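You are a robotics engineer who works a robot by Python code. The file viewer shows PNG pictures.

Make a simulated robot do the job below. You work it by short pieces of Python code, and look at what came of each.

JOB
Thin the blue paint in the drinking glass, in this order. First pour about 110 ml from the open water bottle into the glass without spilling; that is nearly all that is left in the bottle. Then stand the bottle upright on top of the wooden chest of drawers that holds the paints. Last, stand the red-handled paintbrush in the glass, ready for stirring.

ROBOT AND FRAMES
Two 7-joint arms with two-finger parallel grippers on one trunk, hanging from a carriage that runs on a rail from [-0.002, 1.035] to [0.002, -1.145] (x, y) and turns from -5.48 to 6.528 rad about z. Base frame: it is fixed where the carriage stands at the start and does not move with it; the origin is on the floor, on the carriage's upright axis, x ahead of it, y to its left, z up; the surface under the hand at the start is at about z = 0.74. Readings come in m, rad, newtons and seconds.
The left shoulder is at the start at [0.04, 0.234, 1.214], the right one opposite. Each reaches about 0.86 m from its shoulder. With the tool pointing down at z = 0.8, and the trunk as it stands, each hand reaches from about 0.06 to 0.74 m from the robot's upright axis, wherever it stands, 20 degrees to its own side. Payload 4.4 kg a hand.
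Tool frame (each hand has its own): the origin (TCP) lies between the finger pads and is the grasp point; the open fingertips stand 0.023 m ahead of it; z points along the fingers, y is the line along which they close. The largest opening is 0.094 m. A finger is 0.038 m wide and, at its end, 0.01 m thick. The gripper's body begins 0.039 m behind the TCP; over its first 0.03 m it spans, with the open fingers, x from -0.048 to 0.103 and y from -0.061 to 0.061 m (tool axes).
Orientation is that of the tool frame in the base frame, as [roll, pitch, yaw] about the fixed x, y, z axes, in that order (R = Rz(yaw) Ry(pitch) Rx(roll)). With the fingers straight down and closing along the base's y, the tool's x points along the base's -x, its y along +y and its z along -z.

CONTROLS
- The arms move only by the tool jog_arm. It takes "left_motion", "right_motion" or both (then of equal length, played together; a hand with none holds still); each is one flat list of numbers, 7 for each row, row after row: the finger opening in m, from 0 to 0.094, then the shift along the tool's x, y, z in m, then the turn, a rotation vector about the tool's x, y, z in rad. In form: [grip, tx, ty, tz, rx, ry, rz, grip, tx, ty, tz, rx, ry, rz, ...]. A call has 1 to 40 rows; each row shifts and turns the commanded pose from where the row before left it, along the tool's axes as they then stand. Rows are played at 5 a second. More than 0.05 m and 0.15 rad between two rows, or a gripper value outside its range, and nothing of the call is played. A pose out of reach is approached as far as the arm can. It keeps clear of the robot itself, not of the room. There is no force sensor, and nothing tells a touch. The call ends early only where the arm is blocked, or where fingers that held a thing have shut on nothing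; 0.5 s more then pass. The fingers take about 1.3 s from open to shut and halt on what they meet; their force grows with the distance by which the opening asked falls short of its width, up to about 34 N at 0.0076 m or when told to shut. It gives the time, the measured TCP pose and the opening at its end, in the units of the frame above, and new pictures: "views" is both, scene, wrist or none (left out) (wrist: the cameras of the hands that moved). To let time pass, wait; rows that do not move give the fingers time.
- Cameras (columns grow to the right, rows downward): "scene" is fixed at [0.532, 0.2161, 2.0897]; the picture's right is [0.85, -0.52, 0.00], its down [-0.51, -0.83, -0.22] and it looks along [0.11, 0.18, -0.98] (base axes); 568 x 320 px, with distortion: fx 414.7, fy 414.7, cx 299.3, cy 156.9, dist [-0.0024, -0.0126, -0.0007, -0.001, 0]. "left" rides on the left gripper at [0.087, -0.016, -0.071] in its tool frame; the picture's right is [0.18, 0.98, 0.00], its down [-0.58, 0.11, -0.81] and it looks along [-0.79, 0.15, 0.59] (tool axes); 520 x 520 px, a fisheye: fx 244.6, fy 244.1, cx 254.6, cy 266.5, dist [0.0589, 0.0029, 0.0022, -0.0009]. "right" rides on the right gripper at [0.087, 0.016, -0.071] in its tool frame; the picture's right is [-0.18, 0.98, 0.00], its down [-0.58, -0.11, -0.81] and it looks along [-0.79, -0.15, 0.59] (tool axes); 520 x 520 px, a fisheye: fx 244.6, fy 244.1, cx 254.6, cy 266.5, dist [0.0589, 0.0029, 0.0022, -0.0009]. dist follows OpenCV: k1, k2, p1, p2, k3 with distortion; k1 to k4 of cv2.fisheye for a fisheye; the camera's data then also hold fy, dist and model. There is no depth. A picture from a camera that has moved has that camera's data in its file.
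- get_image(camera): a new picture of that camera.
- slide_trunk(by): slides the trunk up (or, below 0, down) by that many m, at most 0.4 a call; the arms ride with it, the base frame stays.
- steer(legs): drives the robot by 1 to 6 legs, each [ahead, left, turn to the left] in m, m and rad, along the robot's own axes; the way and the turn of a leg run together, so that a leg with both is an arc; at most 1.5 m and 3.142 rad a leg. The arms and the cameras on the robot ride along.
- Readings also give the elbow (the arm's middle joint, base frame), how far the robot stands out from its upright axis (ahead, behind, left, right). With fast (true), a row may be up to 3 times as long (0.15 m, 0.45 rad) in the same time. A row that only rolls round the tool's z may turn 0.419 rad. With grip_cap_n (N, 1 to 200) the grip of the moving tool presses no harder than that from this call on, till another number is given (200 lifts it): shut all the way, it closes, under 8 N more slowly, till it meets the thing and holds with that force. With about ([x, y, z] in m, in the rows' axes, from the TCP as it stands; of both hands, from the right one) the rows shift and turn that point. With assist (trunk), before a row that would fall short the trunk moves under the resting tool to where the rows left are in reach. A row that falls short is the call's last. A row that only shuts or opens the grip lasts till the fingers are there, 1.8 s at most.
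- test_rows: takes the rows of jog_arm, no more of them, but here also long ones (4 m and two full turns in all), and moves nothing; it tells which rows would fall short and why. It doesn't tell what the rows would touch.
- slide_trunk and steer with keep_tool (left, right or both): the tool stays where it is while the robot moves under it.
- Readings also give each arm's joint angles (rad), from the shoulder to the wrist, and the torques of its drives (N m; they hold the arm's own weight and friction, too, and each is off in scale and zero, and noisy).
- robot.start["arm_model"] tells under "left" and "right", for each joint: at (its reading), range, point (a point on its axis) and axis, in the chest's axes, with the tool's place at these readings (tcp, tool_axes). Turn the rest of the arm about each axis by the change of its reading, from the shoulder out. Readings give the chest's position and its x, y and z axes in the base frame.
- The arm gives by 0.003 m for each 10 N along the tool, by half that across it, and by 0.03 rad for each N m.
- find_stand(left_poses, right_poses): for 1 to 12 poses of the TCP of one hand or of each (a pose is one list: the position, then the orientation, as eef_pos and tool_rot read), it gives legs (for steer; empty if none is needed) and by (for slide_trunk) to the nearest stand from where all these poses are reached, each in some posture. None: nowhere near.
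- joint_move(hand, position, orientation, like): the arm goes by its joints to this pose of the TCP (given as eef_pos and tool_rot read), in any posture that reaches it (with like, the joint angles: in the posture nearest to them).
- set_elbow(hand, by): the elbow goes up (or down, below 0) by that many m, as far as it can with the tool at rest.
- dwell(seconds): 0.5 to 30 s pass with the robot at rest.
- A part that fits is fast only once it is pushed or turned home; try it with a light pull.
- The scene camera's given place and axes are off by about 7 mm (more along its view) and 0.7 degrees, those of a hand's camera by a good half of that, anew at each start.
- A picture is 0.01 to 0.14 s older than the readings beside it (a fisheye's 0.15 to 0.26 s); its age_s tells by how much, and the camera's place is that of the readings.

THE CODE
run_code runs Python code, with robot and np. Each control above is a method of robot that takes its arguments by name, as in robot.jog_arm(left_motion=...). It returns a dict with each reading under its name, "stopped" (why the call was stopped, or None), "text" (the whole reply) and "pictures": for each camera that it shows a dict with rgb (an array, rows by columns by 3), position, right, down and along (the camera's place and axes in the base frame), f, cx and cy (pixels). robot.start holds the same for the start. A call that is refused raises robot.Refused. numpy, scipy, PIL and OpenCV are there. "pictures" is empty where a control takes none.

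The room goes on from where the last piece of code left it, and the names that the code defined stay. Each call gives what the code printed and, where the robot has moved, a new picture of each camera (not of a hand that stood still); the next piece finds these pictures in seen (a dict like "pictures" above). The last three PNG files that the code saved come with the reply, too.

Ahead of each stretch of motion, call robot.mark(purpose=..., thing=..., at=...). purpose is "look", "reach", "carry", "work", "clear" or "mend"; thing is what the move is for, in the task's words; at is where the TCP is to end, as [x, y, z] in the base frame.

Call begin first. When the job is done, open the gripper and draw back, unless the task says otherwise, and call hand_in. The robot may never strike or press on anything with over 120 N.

Request:
begin()

```text
The code runs in /workdir/runs/start0.
clock: 0.0
left_eef_pos: [0.4165, 0.4286, 1.2274]
left_tool_rot: [-3.141, 0.0, -3.138]
left_width: 0.0941
left_joint angles: [-0.293, 2.026, 0.487, 1.906, 2.033, -1.571, 0.513]
left_joint torques: [11.67, 11.99, 6.8, -4.19, 0.09, 0.19, -0.34]
left_elbow: [0.1174, 0.5644, 1.3761]
right_eef_pos: [0.5163, 0.0496, 1.2826]
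right_tool_rot: [3.141, 0.0, 3.141]
right_width: 0.0939
right_joint angles: [1.808, 0.063, -1.227, 1.281, -1.431, 1.976, -1.854]
right_joint torques: [25.63, 1.87, 9.17, -0.52, 0.08, -0.1, -0.02]
right_elbow: [0.3997, -0.2286, 1.3122]
trunk travel left (down, up): [-0.351, 0.419]
robot x, y, heading: [-0.0008, -0.0035, 0.004]
stands out: [0.563, 0.094, 0.646, 0.305]
chest position: [0.0, 0.0009, 1.2138]
chest axes: [[1.0, 0.0, 0.0], [0.0, 1.0, 0.0], [0.0, 0.0, 1.0]]
at 0 s; pictures: scene, right, left
```

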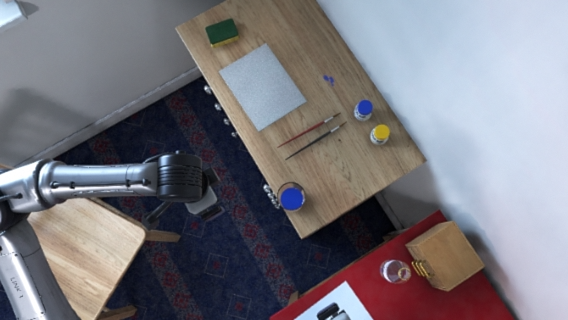

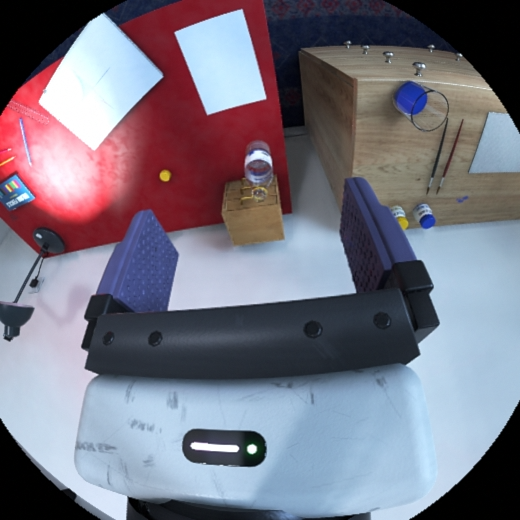

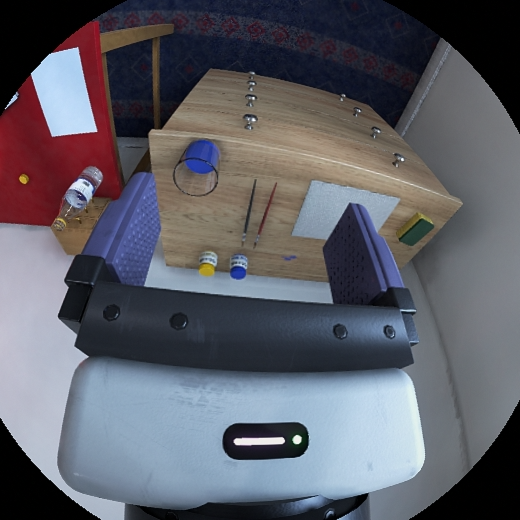

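```python
import cv2, json
from PIL import Image
S=robot.start
print(S.keys())
for k,v in S['pictures'].items():
    print(k,{a:b for a,b in v.items() if a!='rgb'})
    Image.fromarray(v['rgb']).resize((v['rgb'].shape[1]*3,v['rgb'].shape[0]*3),Image.BICUBIC).save(k+'.png')
print(S['arm_model'])
print(S['text'])
```

```text
dict_keys(['stopped', 'text', 'clock', 'left_eef_pos', 'left_tool_rot', 'left_width', 'left_joint angles', 'left_joint torques', 'left_elbow', 'right_eef_pos', 'right_tool_rot', 'right_width', 'right_joint angles', 'right_joint torques', 'right_elbow', 'trunk travel left (down, up)', 'robot x, y, heading', 'stands out', 'chest position', 'chest axes', 'pictures', 'arm_model'])
scene {'position': array([0.532 , 0.2161, 2.0897]), 'right': array([ 0.8549, -0.5187,  0.    ]), 'down': array([-0.5065, -0.8349, -0.2155]), 'along': array([ 0.1118,  0.1842, -0.9765]), 'f': 414.7, 'cx': 299.3, 'cy': 156.9, 'fy': 414.7, 'dist': array([-0.0024, -0.0126, -0.0007, -0.001 ,  0.    ]), 'model': 'radial', 'age_s': 0.123}
right {'position': array([0.4271, 0.0647, 1.3543]), 'right': array([1.847e-01, 9.828e-01, 7.000e-04]), 'down': array([ 0.5826, -0.1101,  0.8052]), 'along': array([ 0.7915, -0.1483, -0.5929]), 'f': 244.6, 'cx': 254.6, 'cy': 266.5, 'fy': 244.1, 'dist': array([ 0.0589,  0.0029,  0.0022, -0.0009]), 'model': 'fisheye', 'age_s': 0.187}
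left {'position': array([0.3272, 0.4128, 1.2987]), 'right': array([-1.850e-01,  9.827e-01, -4.000e-04]), 'down': array([0.5817, 0.1098, 0.8059]), 'along': array([ 0.792 ,  0.1488, -0.592 ]), 'f': 244.6, 'cx': 254.6, 'cy': 266.5, 'fy': 244.1, 'dist': array([ 0.0589,  0.0029,  0.0022, -0.0009]), 'model': 'fisheye', 'age_s': 0.19}
{'left': {'at': [-0.29391, 2.0265, 0.4866, 1.90555, 2.03261, -1.5701, 0.51243], 'range': [[-1.15192, 2.96706], [-0.40143, 2.56563], [-2.56563, 2.56563], [0.03491, 2.51327], [-2.86234, 2.86234], [-2.00713, 2.00713], [-3.00197, 3.00197]], 'point': [[0.04, 0.1614, 0.0], [0.04, 0.2343, 0.0], [0.0543, 0.3352, 0.0473], [0.118, 0.5642, 0.1623], [0.2225, 0.5376, 0.1762], [0.4156, 0.4293, 0.1761], [0.4156, 0.4293, 0.1211]], 'axis': [[0.0, -1.0, 0.0], [0.9571, 0.0, -0.2897], [-0.1275, -0.8979, -0.4213], [0.2176, 0.389, -0.8951], [-0.8721, 0.4893, 0.0007], [-0.4893, -0.8721, -0.0002], [-0.0002, -0.0002, 1.0]], 'slides': [False, False, False, False, False, False, False], 'tcp': [0.4156, 0.4293, 0.0141], 'tool_axes': [[-1.0, -0.0011, -0.0002], [-0.0011, 1.0, 0.0002], [0.0002, 0.0002, -1.0]]}, 'right': {'at': [1.80851, 0.06301, -1.22662, 1.28107, -1.43117, 1.97624, -1.85354], 'range': [[-1.15192, 2.96706], [-0.40143, 2.56563], [-2.56563, 2.56563], [0.03491, 2.51327], [-2.86234, 2.86234], [-2.00713, 2.00713], [-3.00197, 3.00197]], 'point': [[0.04, -0.1614, 0.0], [0.04, -0.2344, 0.0], [0.149, -0.2414, 0.0264], [0.4026, -0.2285, 0.0987], [0.4585, -0.1469, 0.1438], [0.5152, 0.0484, 0.2312], [0.5152, 0.0484, 0.1762]], 'axis': [[0.0, -1.0, 0.0], [0.2355, 0.0, -0.9719], [0.97, -0.0629, 0.235], [-0.2423, -0.3368, 0.9099], [0.256, 0.8824, 0.3948], [-0.9604, 0.2785, 0.0003], [-0.0002, 0.0004, -1.0]], 'slides': [False, False, False, False, False, False, False], 'tcp': [0.5151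, 0.0485, 0.0692], 'tool_axes': [[-1.0, -0.0004, 0.0002], [-0.0004, 1.0, 0.0004], [-0.0002, 0.0004, -1.0]]}}
clock: 0.0
left_eef_pos: [0.4165, 0.4286, 1.2274]
left_tool_rot: [-3.141, 0.0, -3.138]
left_width: 0.0941
left_joint angles: [-0.293, 2.026, 0.487, 1.906, 2.033, -1.571, 0.513]
left_joint torques: [11.67, 11.99, 6.8, -4.19, 0.09, 0.19, -0.34]
left_elbow: [0.1174, 0.5644, 1.3761]
right_eef_pos: [0.5163, 0.0496, 1.2826]
right_tool_rot: [3.141, 0.0, 3.141]
right_width: 0.0939
right_joint angles: [1.808, 0.063, -1.227, 1.281, -1.431, 1.976, -1.854]
right_joint torques: [25.63, 1.87, 9.17, -0.52, 0.08, -0.1, -0.02]
right_elbow: [0.3997, -0.2286, 1.3122]
trunk travel left (down, up): [-0.351, 0.419]
robot x, y, heading: [-0.0008, -0.0035, 0.004]
stands out: [0.563, 0.094, 0.646, 0.305]
chest position: [0.0, 0.0009, 1.2138]
chest axes: [[1.0, 0.0, 0.0], [0.0, 1.0, 0.0], [0.0, 0.0, 1.0]]
at 0 s; pictures: scene.png, right.png, left.png
```

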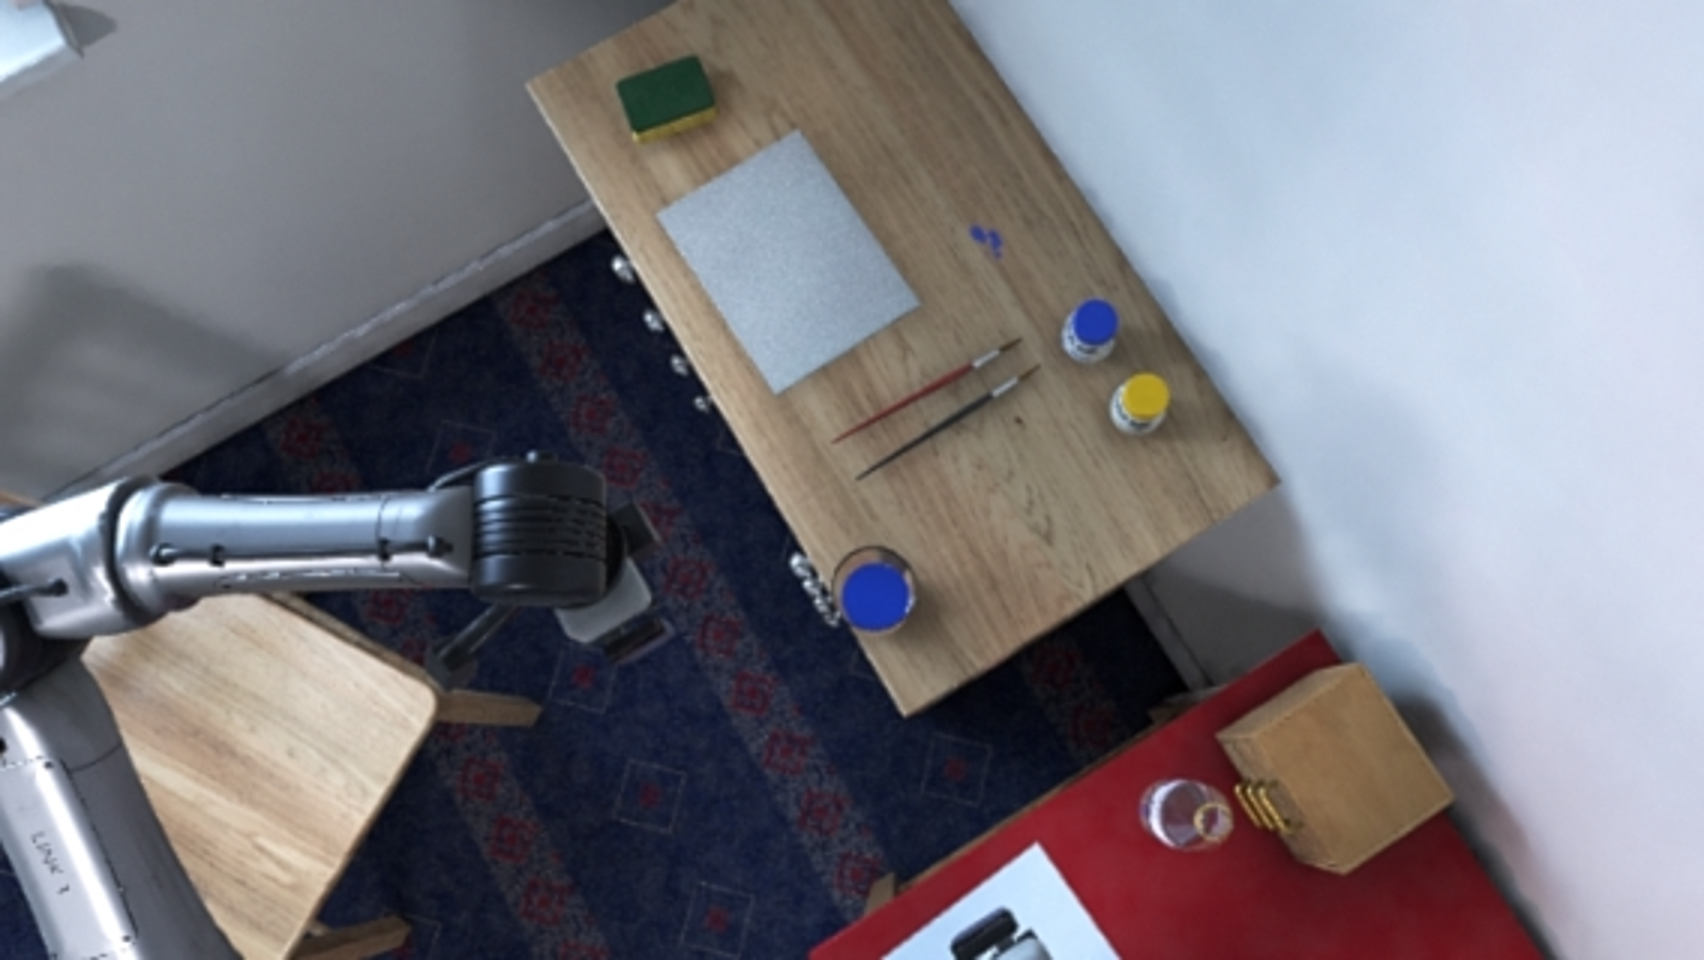

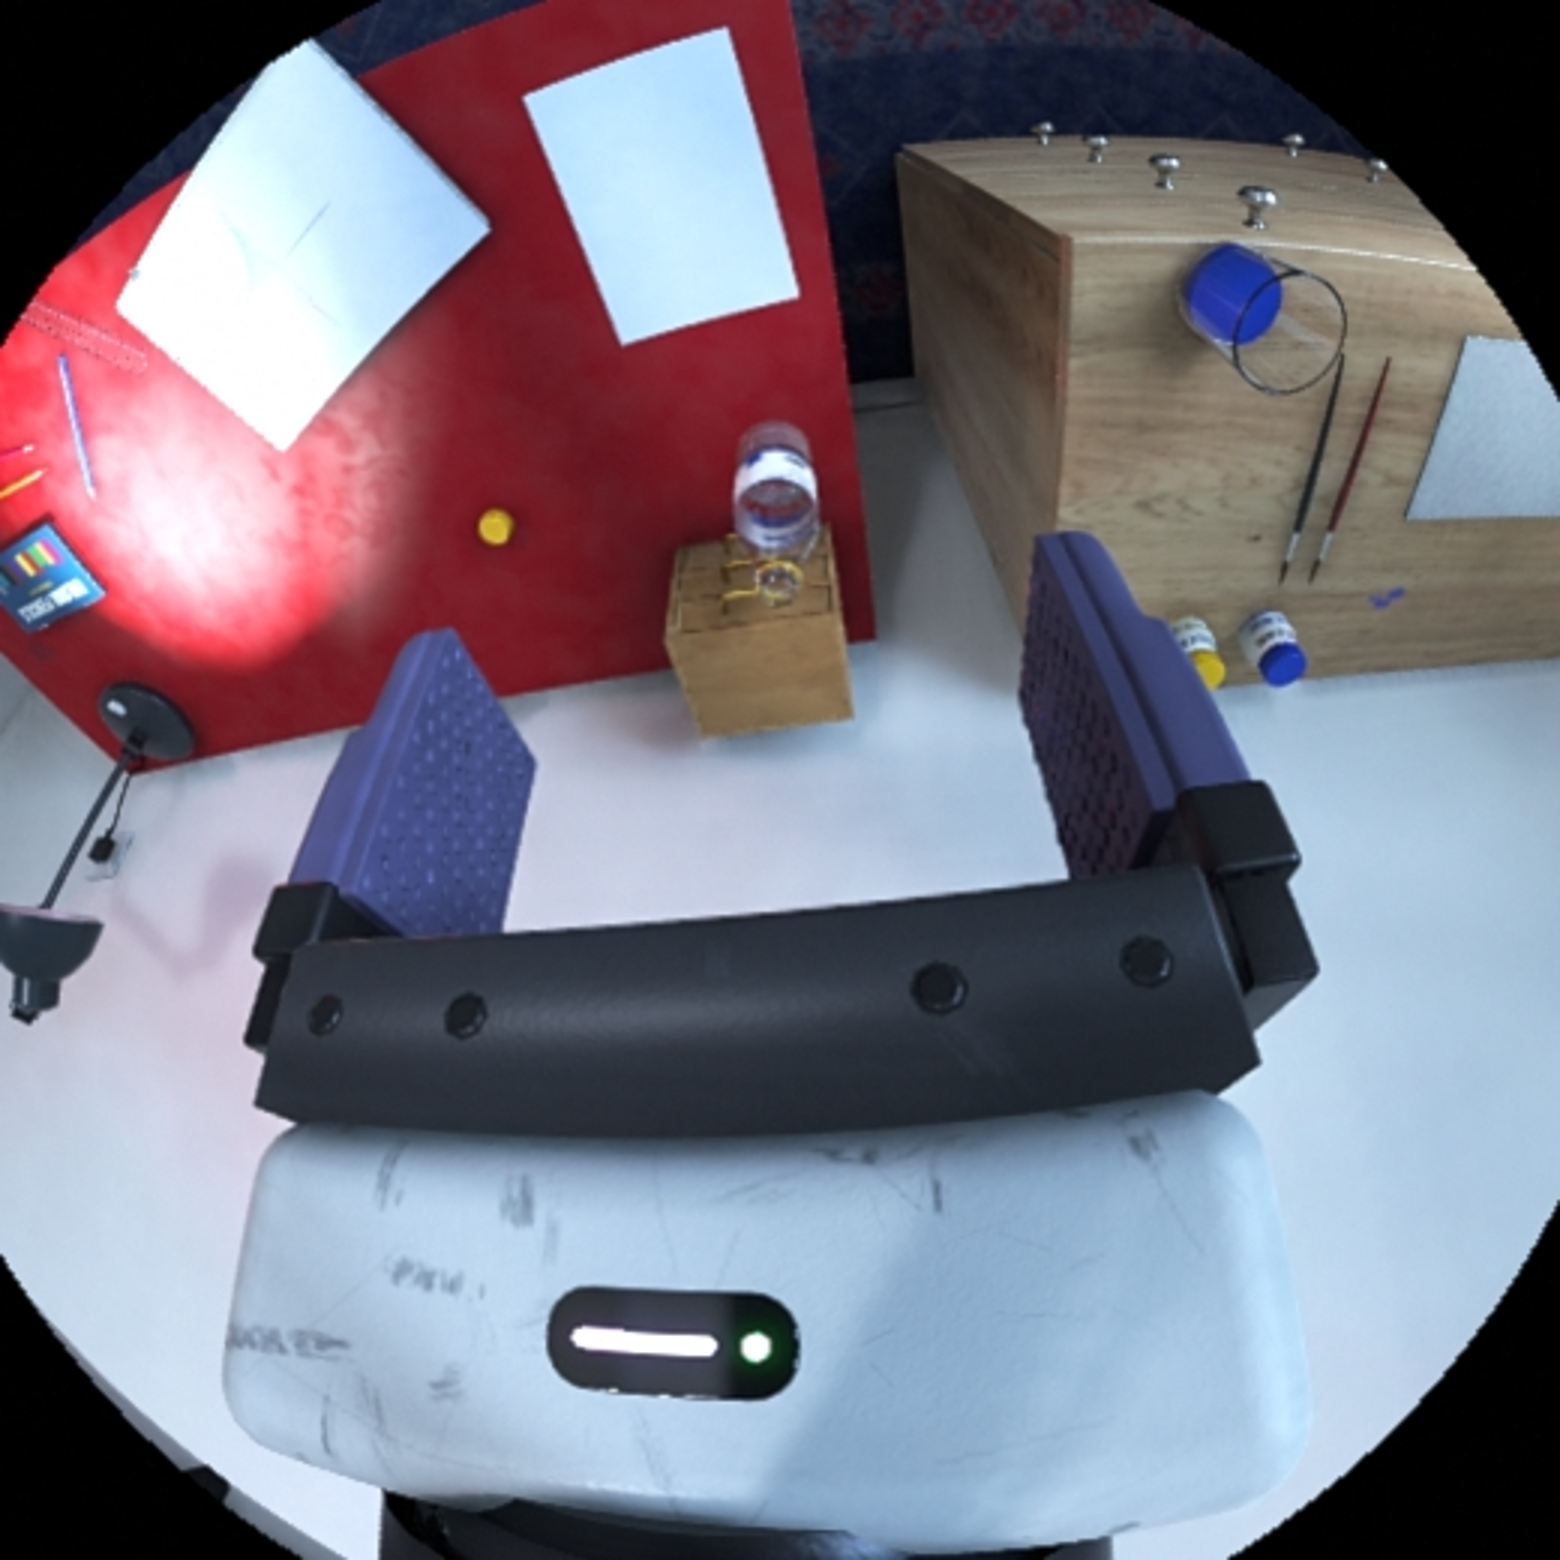

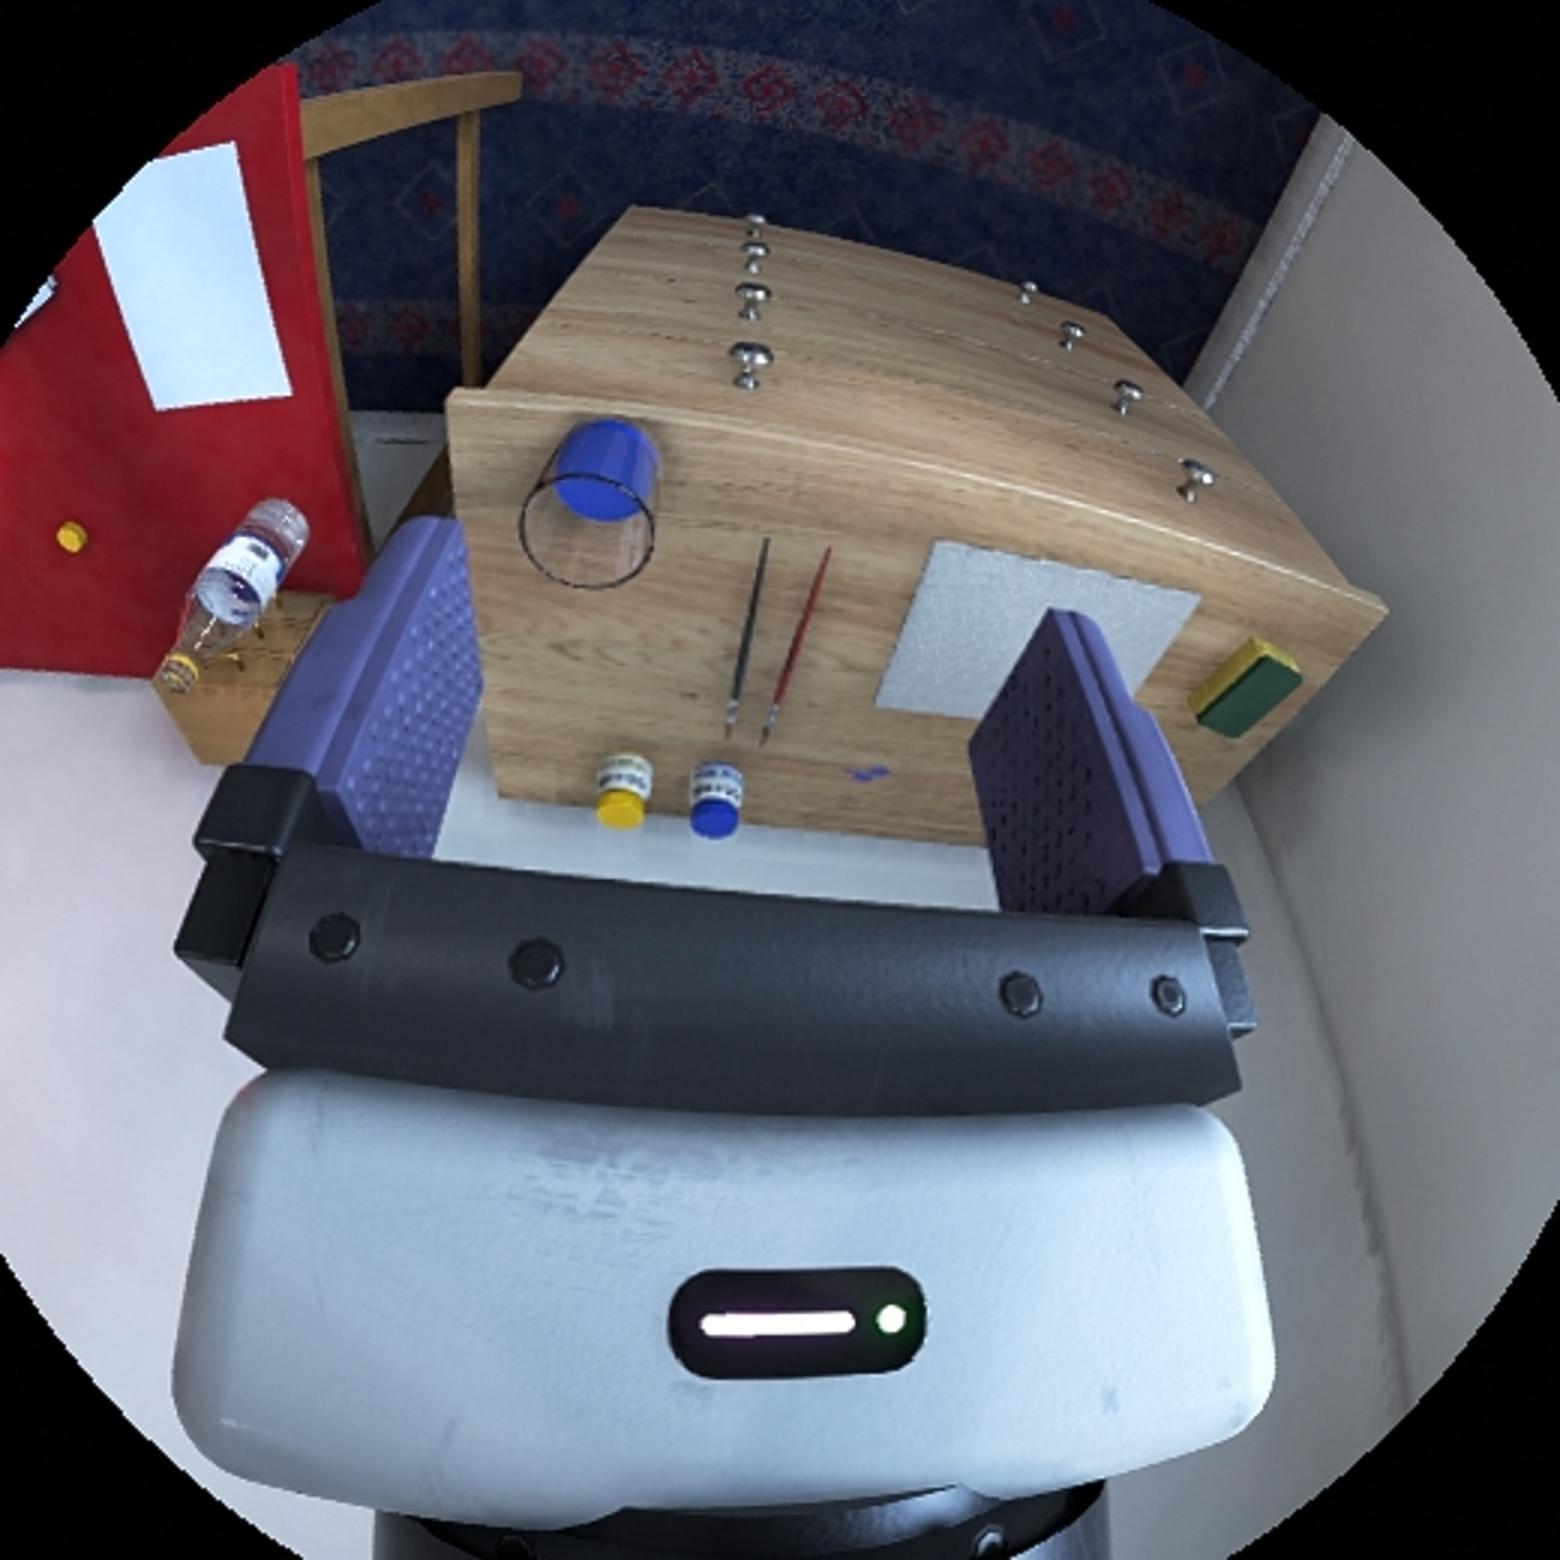

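```python
from scipy.spatial.transform import Rotation as Rot
from scipy.optimize import least_squares
np.set_printoptions(precision=4,suppress=True,linewidth=150)
def Kof(c): return np.array([[c['f'],0,c['cx']],[0,c['fy'],c['cy']],[0,0,1.]])
def Rof(c):
    M=np.array([c['right'],c['down'],c['along']]).T
    U,_,Vt=np.linalg.svd(M); return U@Vt
def ray(c,uv):
    p=np.array(uv,float).reshape(1,1,2)
    if c['model']=='fisheye':
        x=(uv[0]-c['cx'])/c['f']; y=(uv[1]-c['cy'])/c['fy']; td=np.hypot(x,y); t=td; k=c['dist']
        for _ in range(30):
            t=td/(1+k[0]*t**2+k[1]*t**4+k[2]*t**6+k[3]*t**8)
        d=np.array([np.sin(t)*x/max(td,1e-9),np.sin(t)*y/max(td,1e-9),np.cos(t)])
    else:
        q=cv2.undistortPoints(p,Kof(c),np.array(c['dist'])).ravel(); d=np.array([q[0],q[1],1.])
    d=Rof(c)@d; return np.array(c['position']),d/np.linalg.norm(d)
def proj(c,P):
    P=np.atleast_2d(np.array(P,float)); X=(P-c['position'])@Rof(c)
    if c['model']=='fisheye':
        r=np.hypot(X[:,0],X[:,1]); t=np.arctan2(r,X[:,2]); k=c['dist']
        td=t*(1+k[0]*t**2+k[1]*t**4+k[2]*t**6+k[3]*t**8)
        return np.c_[c['cx']+c['f']*td*X[:,0]/np.maximum(r,1e-9),c['cy']+c['fy']*td*X[:,1]/np.maximum(r,1e-9)]
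    return cv2.projectPoints(X,np.zeros(3),np.zeros(3),Kof(c),np.array(c['dist']))[0].reshape(-1,2)
def tri(obs):
    A=np.zeros((3,3));b=np.zeros(3)
    for c,uv in obs:
        o,d=ray(c,uv);M=np.eye(3)-np.outer(d,d);A+=M;b+=M@o
    P=np.linalg.solve(A,b)
    return P,[np.round(proj(c,P)[0]-uv,1).tolist() for c,uv in obs]
def onz(c,uv,z):
    o,d=ray(c,uv); return o+d*(z-o[2])/d[2]
def u3(x,y,s=3): return np.array([(x+.5)/s-.5,(y+.5)/s-.5])
P0=S['pictures']; cs,cr,cl=P0['scene'],P0['right'],P0['left']
pts={'chest FR':[(cs,(905,714)),(cr,(1072,240)),(cl,(447,402))],
'chest FL':[(cs,(527,84)),(cl,(1388,608))],
'chest BR':[(cs,(1279,483)),(cl,(498,797))],
'red end':[(cs,(833,442)),(cr,(1389,357)),(cl,(830,546))],
'red tip':[(cs,(1022,339)),(cr,(1311,583)),(cl,(762,746))],
'blk end':[(cs,(857,479)),(cr,(1342,354)),(cl,(767,537))],
'blk tip':[(cs,(1040,367)),(cr,(1281,584)),(cl,(726,741))],
'paper1':[(cs,(777,395)),(cr,(1467,336)),(cl,(935,540))],
'paper2':[(cs,(920,304)),(cr,(1407,518)),(cl,(875,707))],
'bluecap':[(cs,(1096,320)),(cr,(1283,666)),(cl,(715,820))],
'yelcap':[(cs,(1146,394)),(cl,(620,811))],
'glassrim':[(cs,(874,588)),(cr,(1289,331)),(cl,(587,531))],
'mouth':[(cs,(1214,821)),(cr,(779,585)),(cl,(177,676))],
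'cap':[(cr,(494,528)),(cl,(70,538))],
'deskpaper':[(cs,(1037,843)),(cr,(799,295)),(cl,(292,395))],
'deskpaper2':[(cr,(622,346)),(cl,(158,410))],
'deskpaper3':[(cr,(727,27)),(cl,(236,142))],
'desk BL':[(cs,(1319,630)),(cr,(876,638))],
'boxFRtop':[(cs,(1342,874)),(cr,(667,634))],
'boxBRtop':[(cs,(1455,797)),(cr,(702,737))],
'boxBLtop':[(cs,(1361,662)),(cr,(853,717))],
}
for k,v in pts.items():
    print(k,*tri([(c,u3(*p)) for c,p in v]))
def crop(c,x0,y0,x1,y1,s,name=None):
    im=Image.fromarray(c['rgb'][y0:y1,x0:x1]).resize(((x1-x0)*s,(y1-y0)*s),Image.BICUBIC)
    if name: im.save(name)
    return im
crop(cr,215,125,305,255,9,'a.png');crop(cl,35,150,135,260,10,'b.png');crop(cs,360,210,500,310,9,'c.png')
```

```text
chest FR [0.549  0.2413 0.8381] [[-1.6, 0.2], [-1.9, 0.3], [0.7, 1.9]]
chest FL [0.5467 1.0526 0.8268] [[-1.9, -0.3], [-2.0, 0.5]]
chest BR [1.0071 0.238  0.8276] [[0.1, 0.4], [0.3, 0.2]]
red end [0.6291 0.5183 0.8372] [[-1.7, -0.3], [-2.0, -0.7], [-0.3, 2.3]]
red tip [0.8562 0.5094 0.8442] [[-1.4, -0.4], [-1.6, -0.7], [-0.0, 1.5]]
blk end [0.6302 0.4714 0.8367] [[-1.7, -0.1], [-2.0, -0.4], [0.0, 2.2]]
blk tip [0.8559 0.4743 0.8439] [[-1.5, -0.5], [-1.8, -0.7], [-0.1, 1.6]]
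paper1 [0.6038 0.5914 0.841 ] [[-2.0, -0.2], [-1.9, -0.4], [-0.6, 2.1]]
paper2 [0.7851 0.5996 0.8411] [[-1.6, -0.5], [-1.5, -0.4], [-0.5, 1.3]]
bluecap [0.9192 0.4753 0.8915] [[-1.1, -0.2], [-1.5, -0.5], [0.3, 1.3]]
yelcap [0.9234 0.3815 0.886 ] [[0.1, 0.4], [0.4, 0.1]]
glassrim [0.5822 0.3544 0.9289] [[-2.0, 0.1], [-2.5, 0.4], [0.5, 2.1]]
mouth [0.7364 0.014  0.9368] [[-0.9, 0.4], [-1.4, 0.1], [1.2, 1.0]]
cap [ 0.7491 -0.2691  0.7381] [[-0.4, -0.7], [0.3, 0.7]]
deskpaper [0.5999 0.0564 0.725 ] [[-1.6, 0.4], [-1.7, 0.5], [1.2, 1.5]]
deskpaper2 [ 0.6079 -0.0909  0.7297] [[-0.6, -1.0], [0.4, 1.0]]
deskpaper3 [0.3842 0.0463 0.7353] [[-0.6, -1.1], [0.4, 1.1]]
desk BL [0.9896 0.0855 0.7218] [[-0.6, -0.5], [-0.7, 0.3]]
boxFRtop [ 0.8303 -0.1016  0.8566] [[-0.5, -0.9], [-0.9, 0.2]]
boxBRtop [ 0.9614 -0.1003  0.8656] [[-0.1, -0.2], [-0.2, 0.0]]
boxBLtop [0.9584 0.0516 0.8672] [[-0.3, -0.3], [-0.4, 0.2]]
at 0 s; pictures: a.png, b.png, c.png
```

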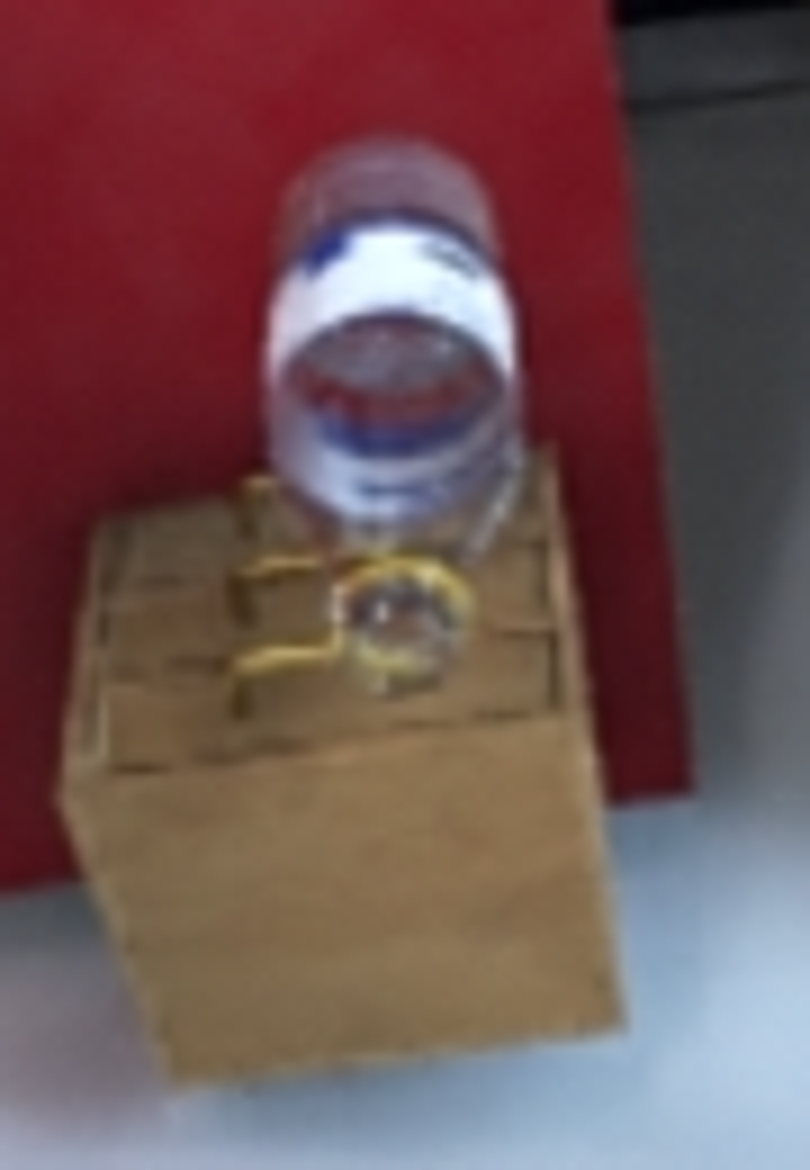

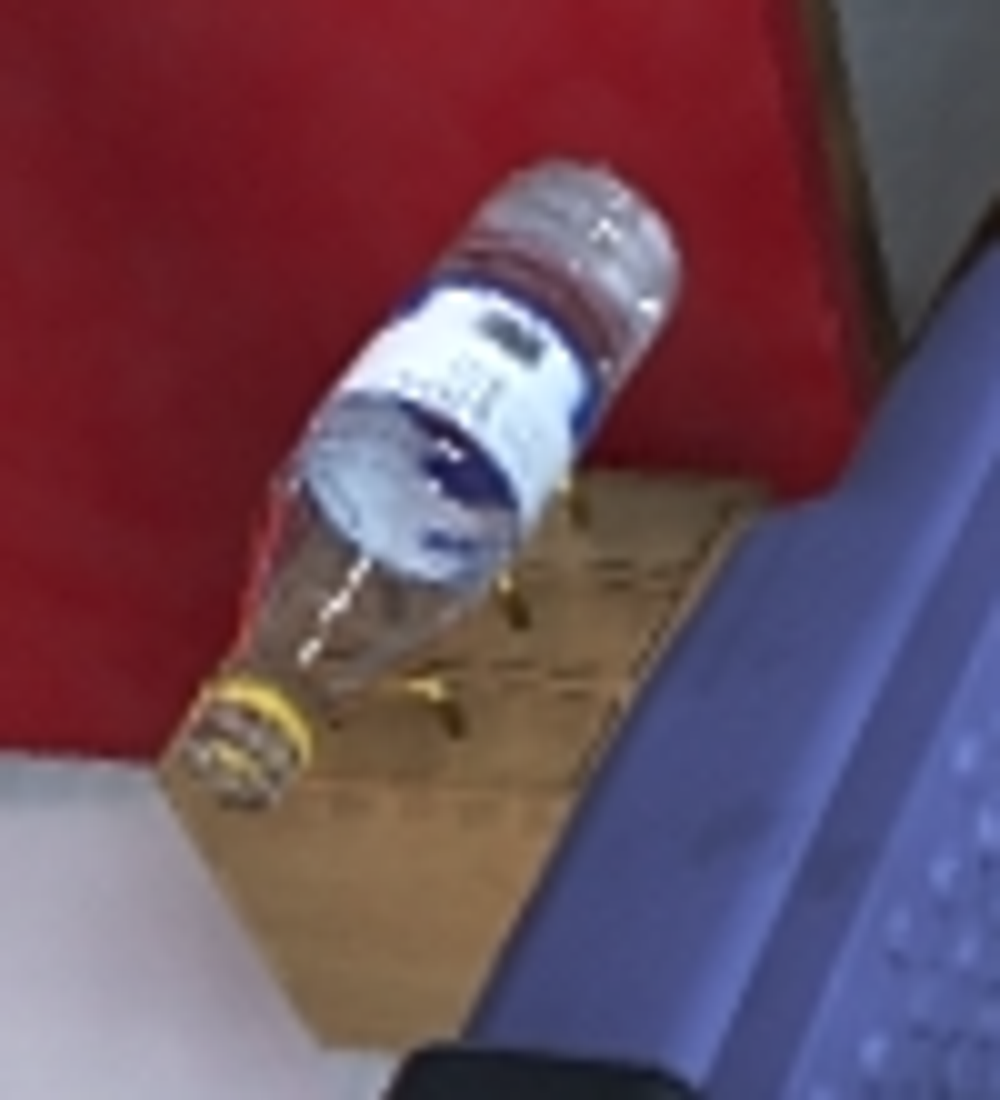

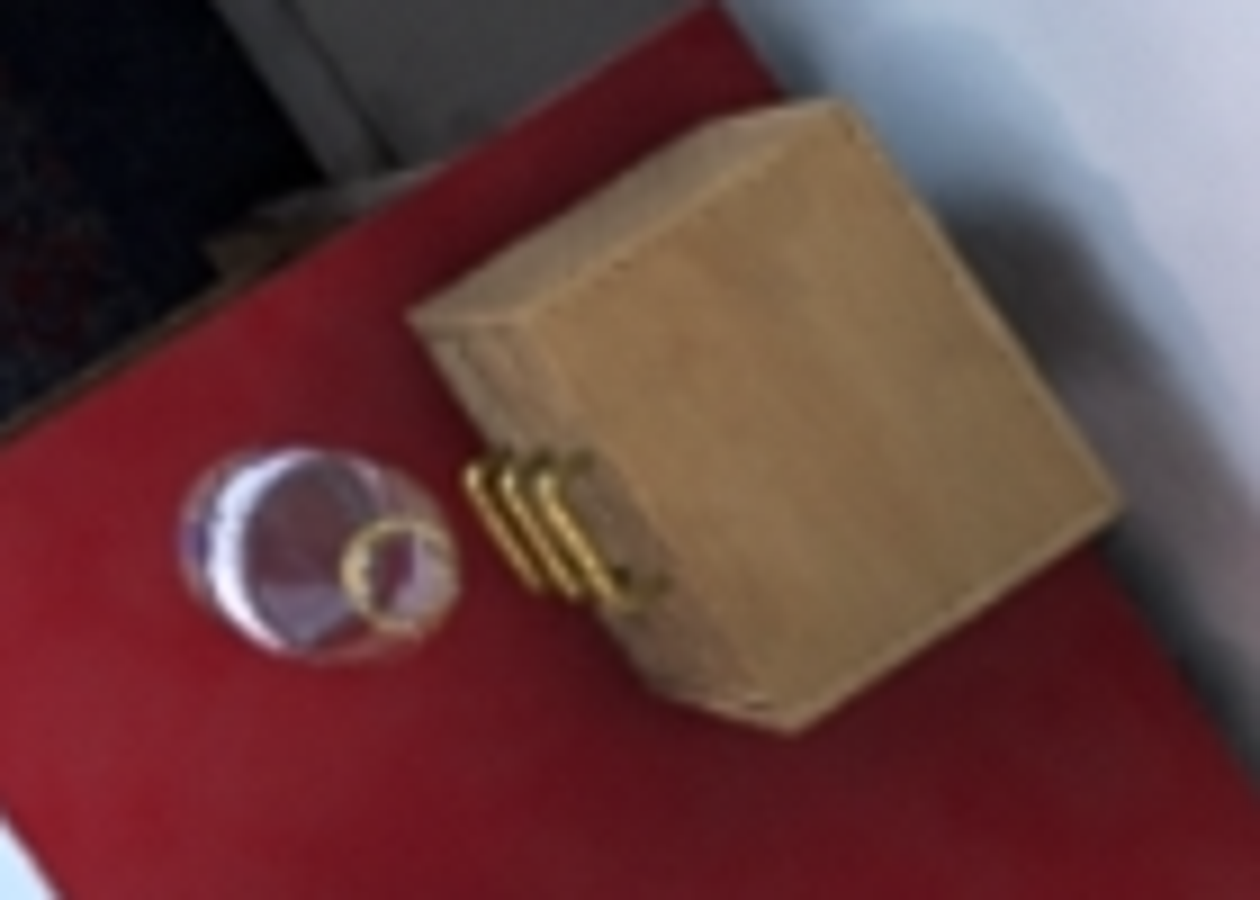

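```python
AM=S['arm_model']
def fk(hand,q,chest=np.array([0,0,1.2138]),full=False):
    m=AM[hand]; R=np.eye(3); t=np.zeros(3); pts=[];axs=[]
    for i in range(7):
        a=np.array(m['axis'][i]);a=a/np.linalg.norm(a);p=np.array(m['point'][i])
        pts.append(R@p+t+chest);axs.append(R@a)
        Ri=Rot.from_rotvec(a*(q[i]-m['at'][i])).as_matrix()
        t=t+R@(p-Ri@p); R=R@Ri
    P=R@np.array(m['tcp'])+t+chest; Rt=R@np.array(m['tool_axes']).T
    return (P,Rt,np.array(pts),np.array(axs)) if full else (P,Rt)
def ik(hand,P,Rt,q0,chest,it=60,cen=0.0):
    q=np.array(q0,float);rg=np.array(AM[hand]['range']);mid=rg.mean(1);hw=(rg[:,1]-rg[:,0])/2
    for k in range(it):
        p,R,pts,axs=fk(hand,q,chest,True)
        e=np.r_[P-p,0.3*Rot.from_matrix(Rt@R.T).as_rotvec()]
        if np.linalg.norm(e)<1e-5 and k>3:break
        J=np.r_[np.cross(axs,p-pts).T,0.3*axs.T]
        Ji=J.T@np.linalg.inv(J@J.T+1e-4*np.eye(6))
        dq=Ji@e
        if k<4: dq+=(np.eye(7)-Ji@J)@(-cen*((q-mid)/hw)**5)
        dq*=min(1,0.3/np.abs(dq).max()) if np.abs(dq).max()>0 else 1
        q=np.clip(q+dq,rg[:,0]+.02,rg[:,1]-.02)
    return q,np.linalg.norm(e),pts
def side(yaw,roll=0,pitch=0):
    # tool z horizontal at yaw (pitch>0: down), camera (tool x) on top; roll>0 tips the top to the left
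    R0=np.array([[0,0,1],[0,-1,0],[1,0,0.]])
    return Rot.from_euler('z',yaw,degrees=True).as_matrix()@Rot.from_euler('y',pitch,degrees=True).as_matrix()@R0@Rot.from_euler('z',-roll,degrees=True).as_matrix()
qr0=np.array(S['right_joint angles']);ql0=np.array(S['left_joint angles'])
rng=np.random.default_rng(0)
for ch in ([0,0,1.2138],[0,0.2,1.2138],[0,0.15,1.1]):
  for name,P,R in (('grasp',[.736,.014,.84],side(20)),('pour',[.61,.25,1.0],side(20,115)),('place',[.75,.31,.94],side(40))):
    sols=[]
    for k in range(12):
        rg=np.array(AM['right']['range']); q,e,p=ik('right',np.array(P),R,qr0 if k==0 else rng.uniform(rg[:,0],rg[:,1]),np.array(ch),100)
        if e<1e-3: sols.append((q,p[3]))
    print(ch,name,len(sols))
    for q,el in sols[:4]: print('    ',q.round(2),el.round(2))
def avg(cam,n=8):
    L=[robot.get_image(camera=cam)['pictures'][cam] for _ in range(n)]
    c=dict(L[-1]); c['flt']=np.mean([l['rgb'].astype(float) for l in L],0); c['rgb']=np.round(c['flt']).astype(np.uint8)
    c['sd']=np.std([l['rgb'].astype(float) for l in L],0).mean(); return c
cs0,cr0,cl0=avg('scene',4),avg('right',4),avg('left',4)
print(cs0['sd'],cr0['sd'],cl0['sd'],cl0['position'],cr0['position'])
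print('chair',onz(cs,u3(435,690),.45),onz(cs,u3(0,495),.45),onz(cs,u3(290,958),.45),'wall',onz(cs,u3(590,235),0),onz(cs,u3(170,480),0))
crop(cl0,160,125,240,205,12,'a.png');crop(cr0,380,65,460,145,12,'b.png');crop(cs0,265,170,320,225,16,'c.png')
```

```text
[0, 0, 1.2138] grasp 6
     [ 0.74 -0.12 -0.65  0.6  -2.36 -0.3  -0.41] [ 0.31 -0.17  0.96]
     [ 1.03 -0.01 -1.78  0.6   2.03  0.65  2.61] [ 0.36 -0.2   1.01]
     [ 0.68 -0.25 -0.16  0.6  -0.26  0.26 -2.98] [ 0.29 -0.14  0.95]
     [ 0.81 -0.05 -1.    0.6  -1.84 -0.41 -0.58] [ 0.32 -0.19  0.97]
[0, 0, 1.2138] pour 2
     [ 1.05 -0.25 -1.5   1.06 -0.59 -0.97  2.79] [ 0.35 -0.11  1.04]
     [ 0.87 -0.29 -1.21  1.06  2.36  0.84 -0.55] [ 0.32 -0.1   1.  ]
[0, 0, 1.2138] place 0
[0, 0.2, 1.2138] grasp 8
     [ 0.56  0.03 -0.04  0.88 -1.17  0.36 -1.95] [ 0.27 -0.04  0.91]
     [ 0.83 -0.38  1.23  0.88  0.89 -0.91  1.06] [0.31 0.08 0.98]
     [ 0.59  0.18 -0.4   0.88  2.71 -0.23  0.78] [ 0.27 -0.09  0.92]
     [ 0.6   0.19 -0.44  0.88  2.84 -0.22  0.69] [ 0.27 -0.09  0.92]
[0, 0.2, 1.2138] pour 7
     [ 1.24  0.29 -1.76  1.65 -0.47 -1.1   2.98] [ 0.39 -0.11  1.09]
     [ 1.24  0.29 -1.76  1.65 -0.47 -1.1   2.98] [ 0.39 -0.11  1.09]
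     [ 0.35 -0.17 -0.48  1.65 -0.34 -0.5   1.45] [0.19 0.04 0.88]
     [ 1.78 -0.07 -2.55  1.65 -0.12 -1.33 -2.55] [0.41 0.01 1.27]
[0, 0.2, 1.2138] place 3
     [ 0.87 -0.29 -0.28  0.56 -1.2   0.32 -1.92] [0.33 0.08 1.01]
     [ 1.08 -0.1  -1.38  0.56 -2.09 -0.29  0.05] [0.37 0.03 1.05]
     [ 1.08 -0.1  -1.39  0.56 -2.08 -0.29  0.05] [0.37 0.03 1.05]
[0, 0.15, 1.1] grasp 10
     [ 0.58  0.13 -0.34  1.25 -2.53  0.21 -0.3 ] [ 0.27 -0.12  0.8 ]
     [ 1.56  0.31 -2.46  1.25 -0.65 -0.91 -0.37] [ 0.4  -0.18  1.07]
     [ 1.33  0.47 -1.95  1.25 -0.82 -0.71 -0.68] [ 0.37 -0.23  1.01]
     [ 0.59  0.15 -0.37  1.25 -2.58  0.2  -0.24] [ 0.27 -0.13  0.81]
[0, 0.15, 1.1] pour 7
     [ 1.84  0.04 -2.19  1.69 -0.01 -1.23 -2.92] [ 0.41 -0.07  1.18]
     [ 0.54 -0.28 -0.54  1.69 -0.36 -0.77  1.46] [0.25 0.03 0.81]
     [ 0.48 -0.38 -0.44  1.69 -0.33 -0.73  1.29] [0.22 0.07 0.81]
     [ 0.48 -0.38 -0.44  1.69  2.81  0.73 -1.86] [0.22 0.07 0.81]
[0, 0.15, 1.1] place 7
     [ 1.01 -0.23 -0.71  0.76 -2.3   0.13 -0.36] [0.36 0.02 0.93]
     [ 1.1  -0.15 -1.02  0.76 -0.2  -0.07 -2.13] [ 0.37 -0.    0.95]
     [ 1.07 -0.17 -0.92  0.76 -2.84  0.08  0.4 ] [0.37 0.   0.94]
     [ 0.92 -0.38 -0.26  0.76 -2.18  0.3  -0.96] [0.33 0.06 0.92]
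0.6242461935306625 3.4008515461540383 3.1741452978515543 [0.3272 0.4128 1.2987] [0.4271 0.0647 1.3543]
chair [0.0537 0.5895 0.45  ] [-0.3329  1.1257  0.45  ] [-0.2499  0.3878  0.45  ] wall [0.523  1.2696 0.    ] [-0.3075  1.2471  0.    ]
at 0 s; pictures: a.png, b.png, c.png
```

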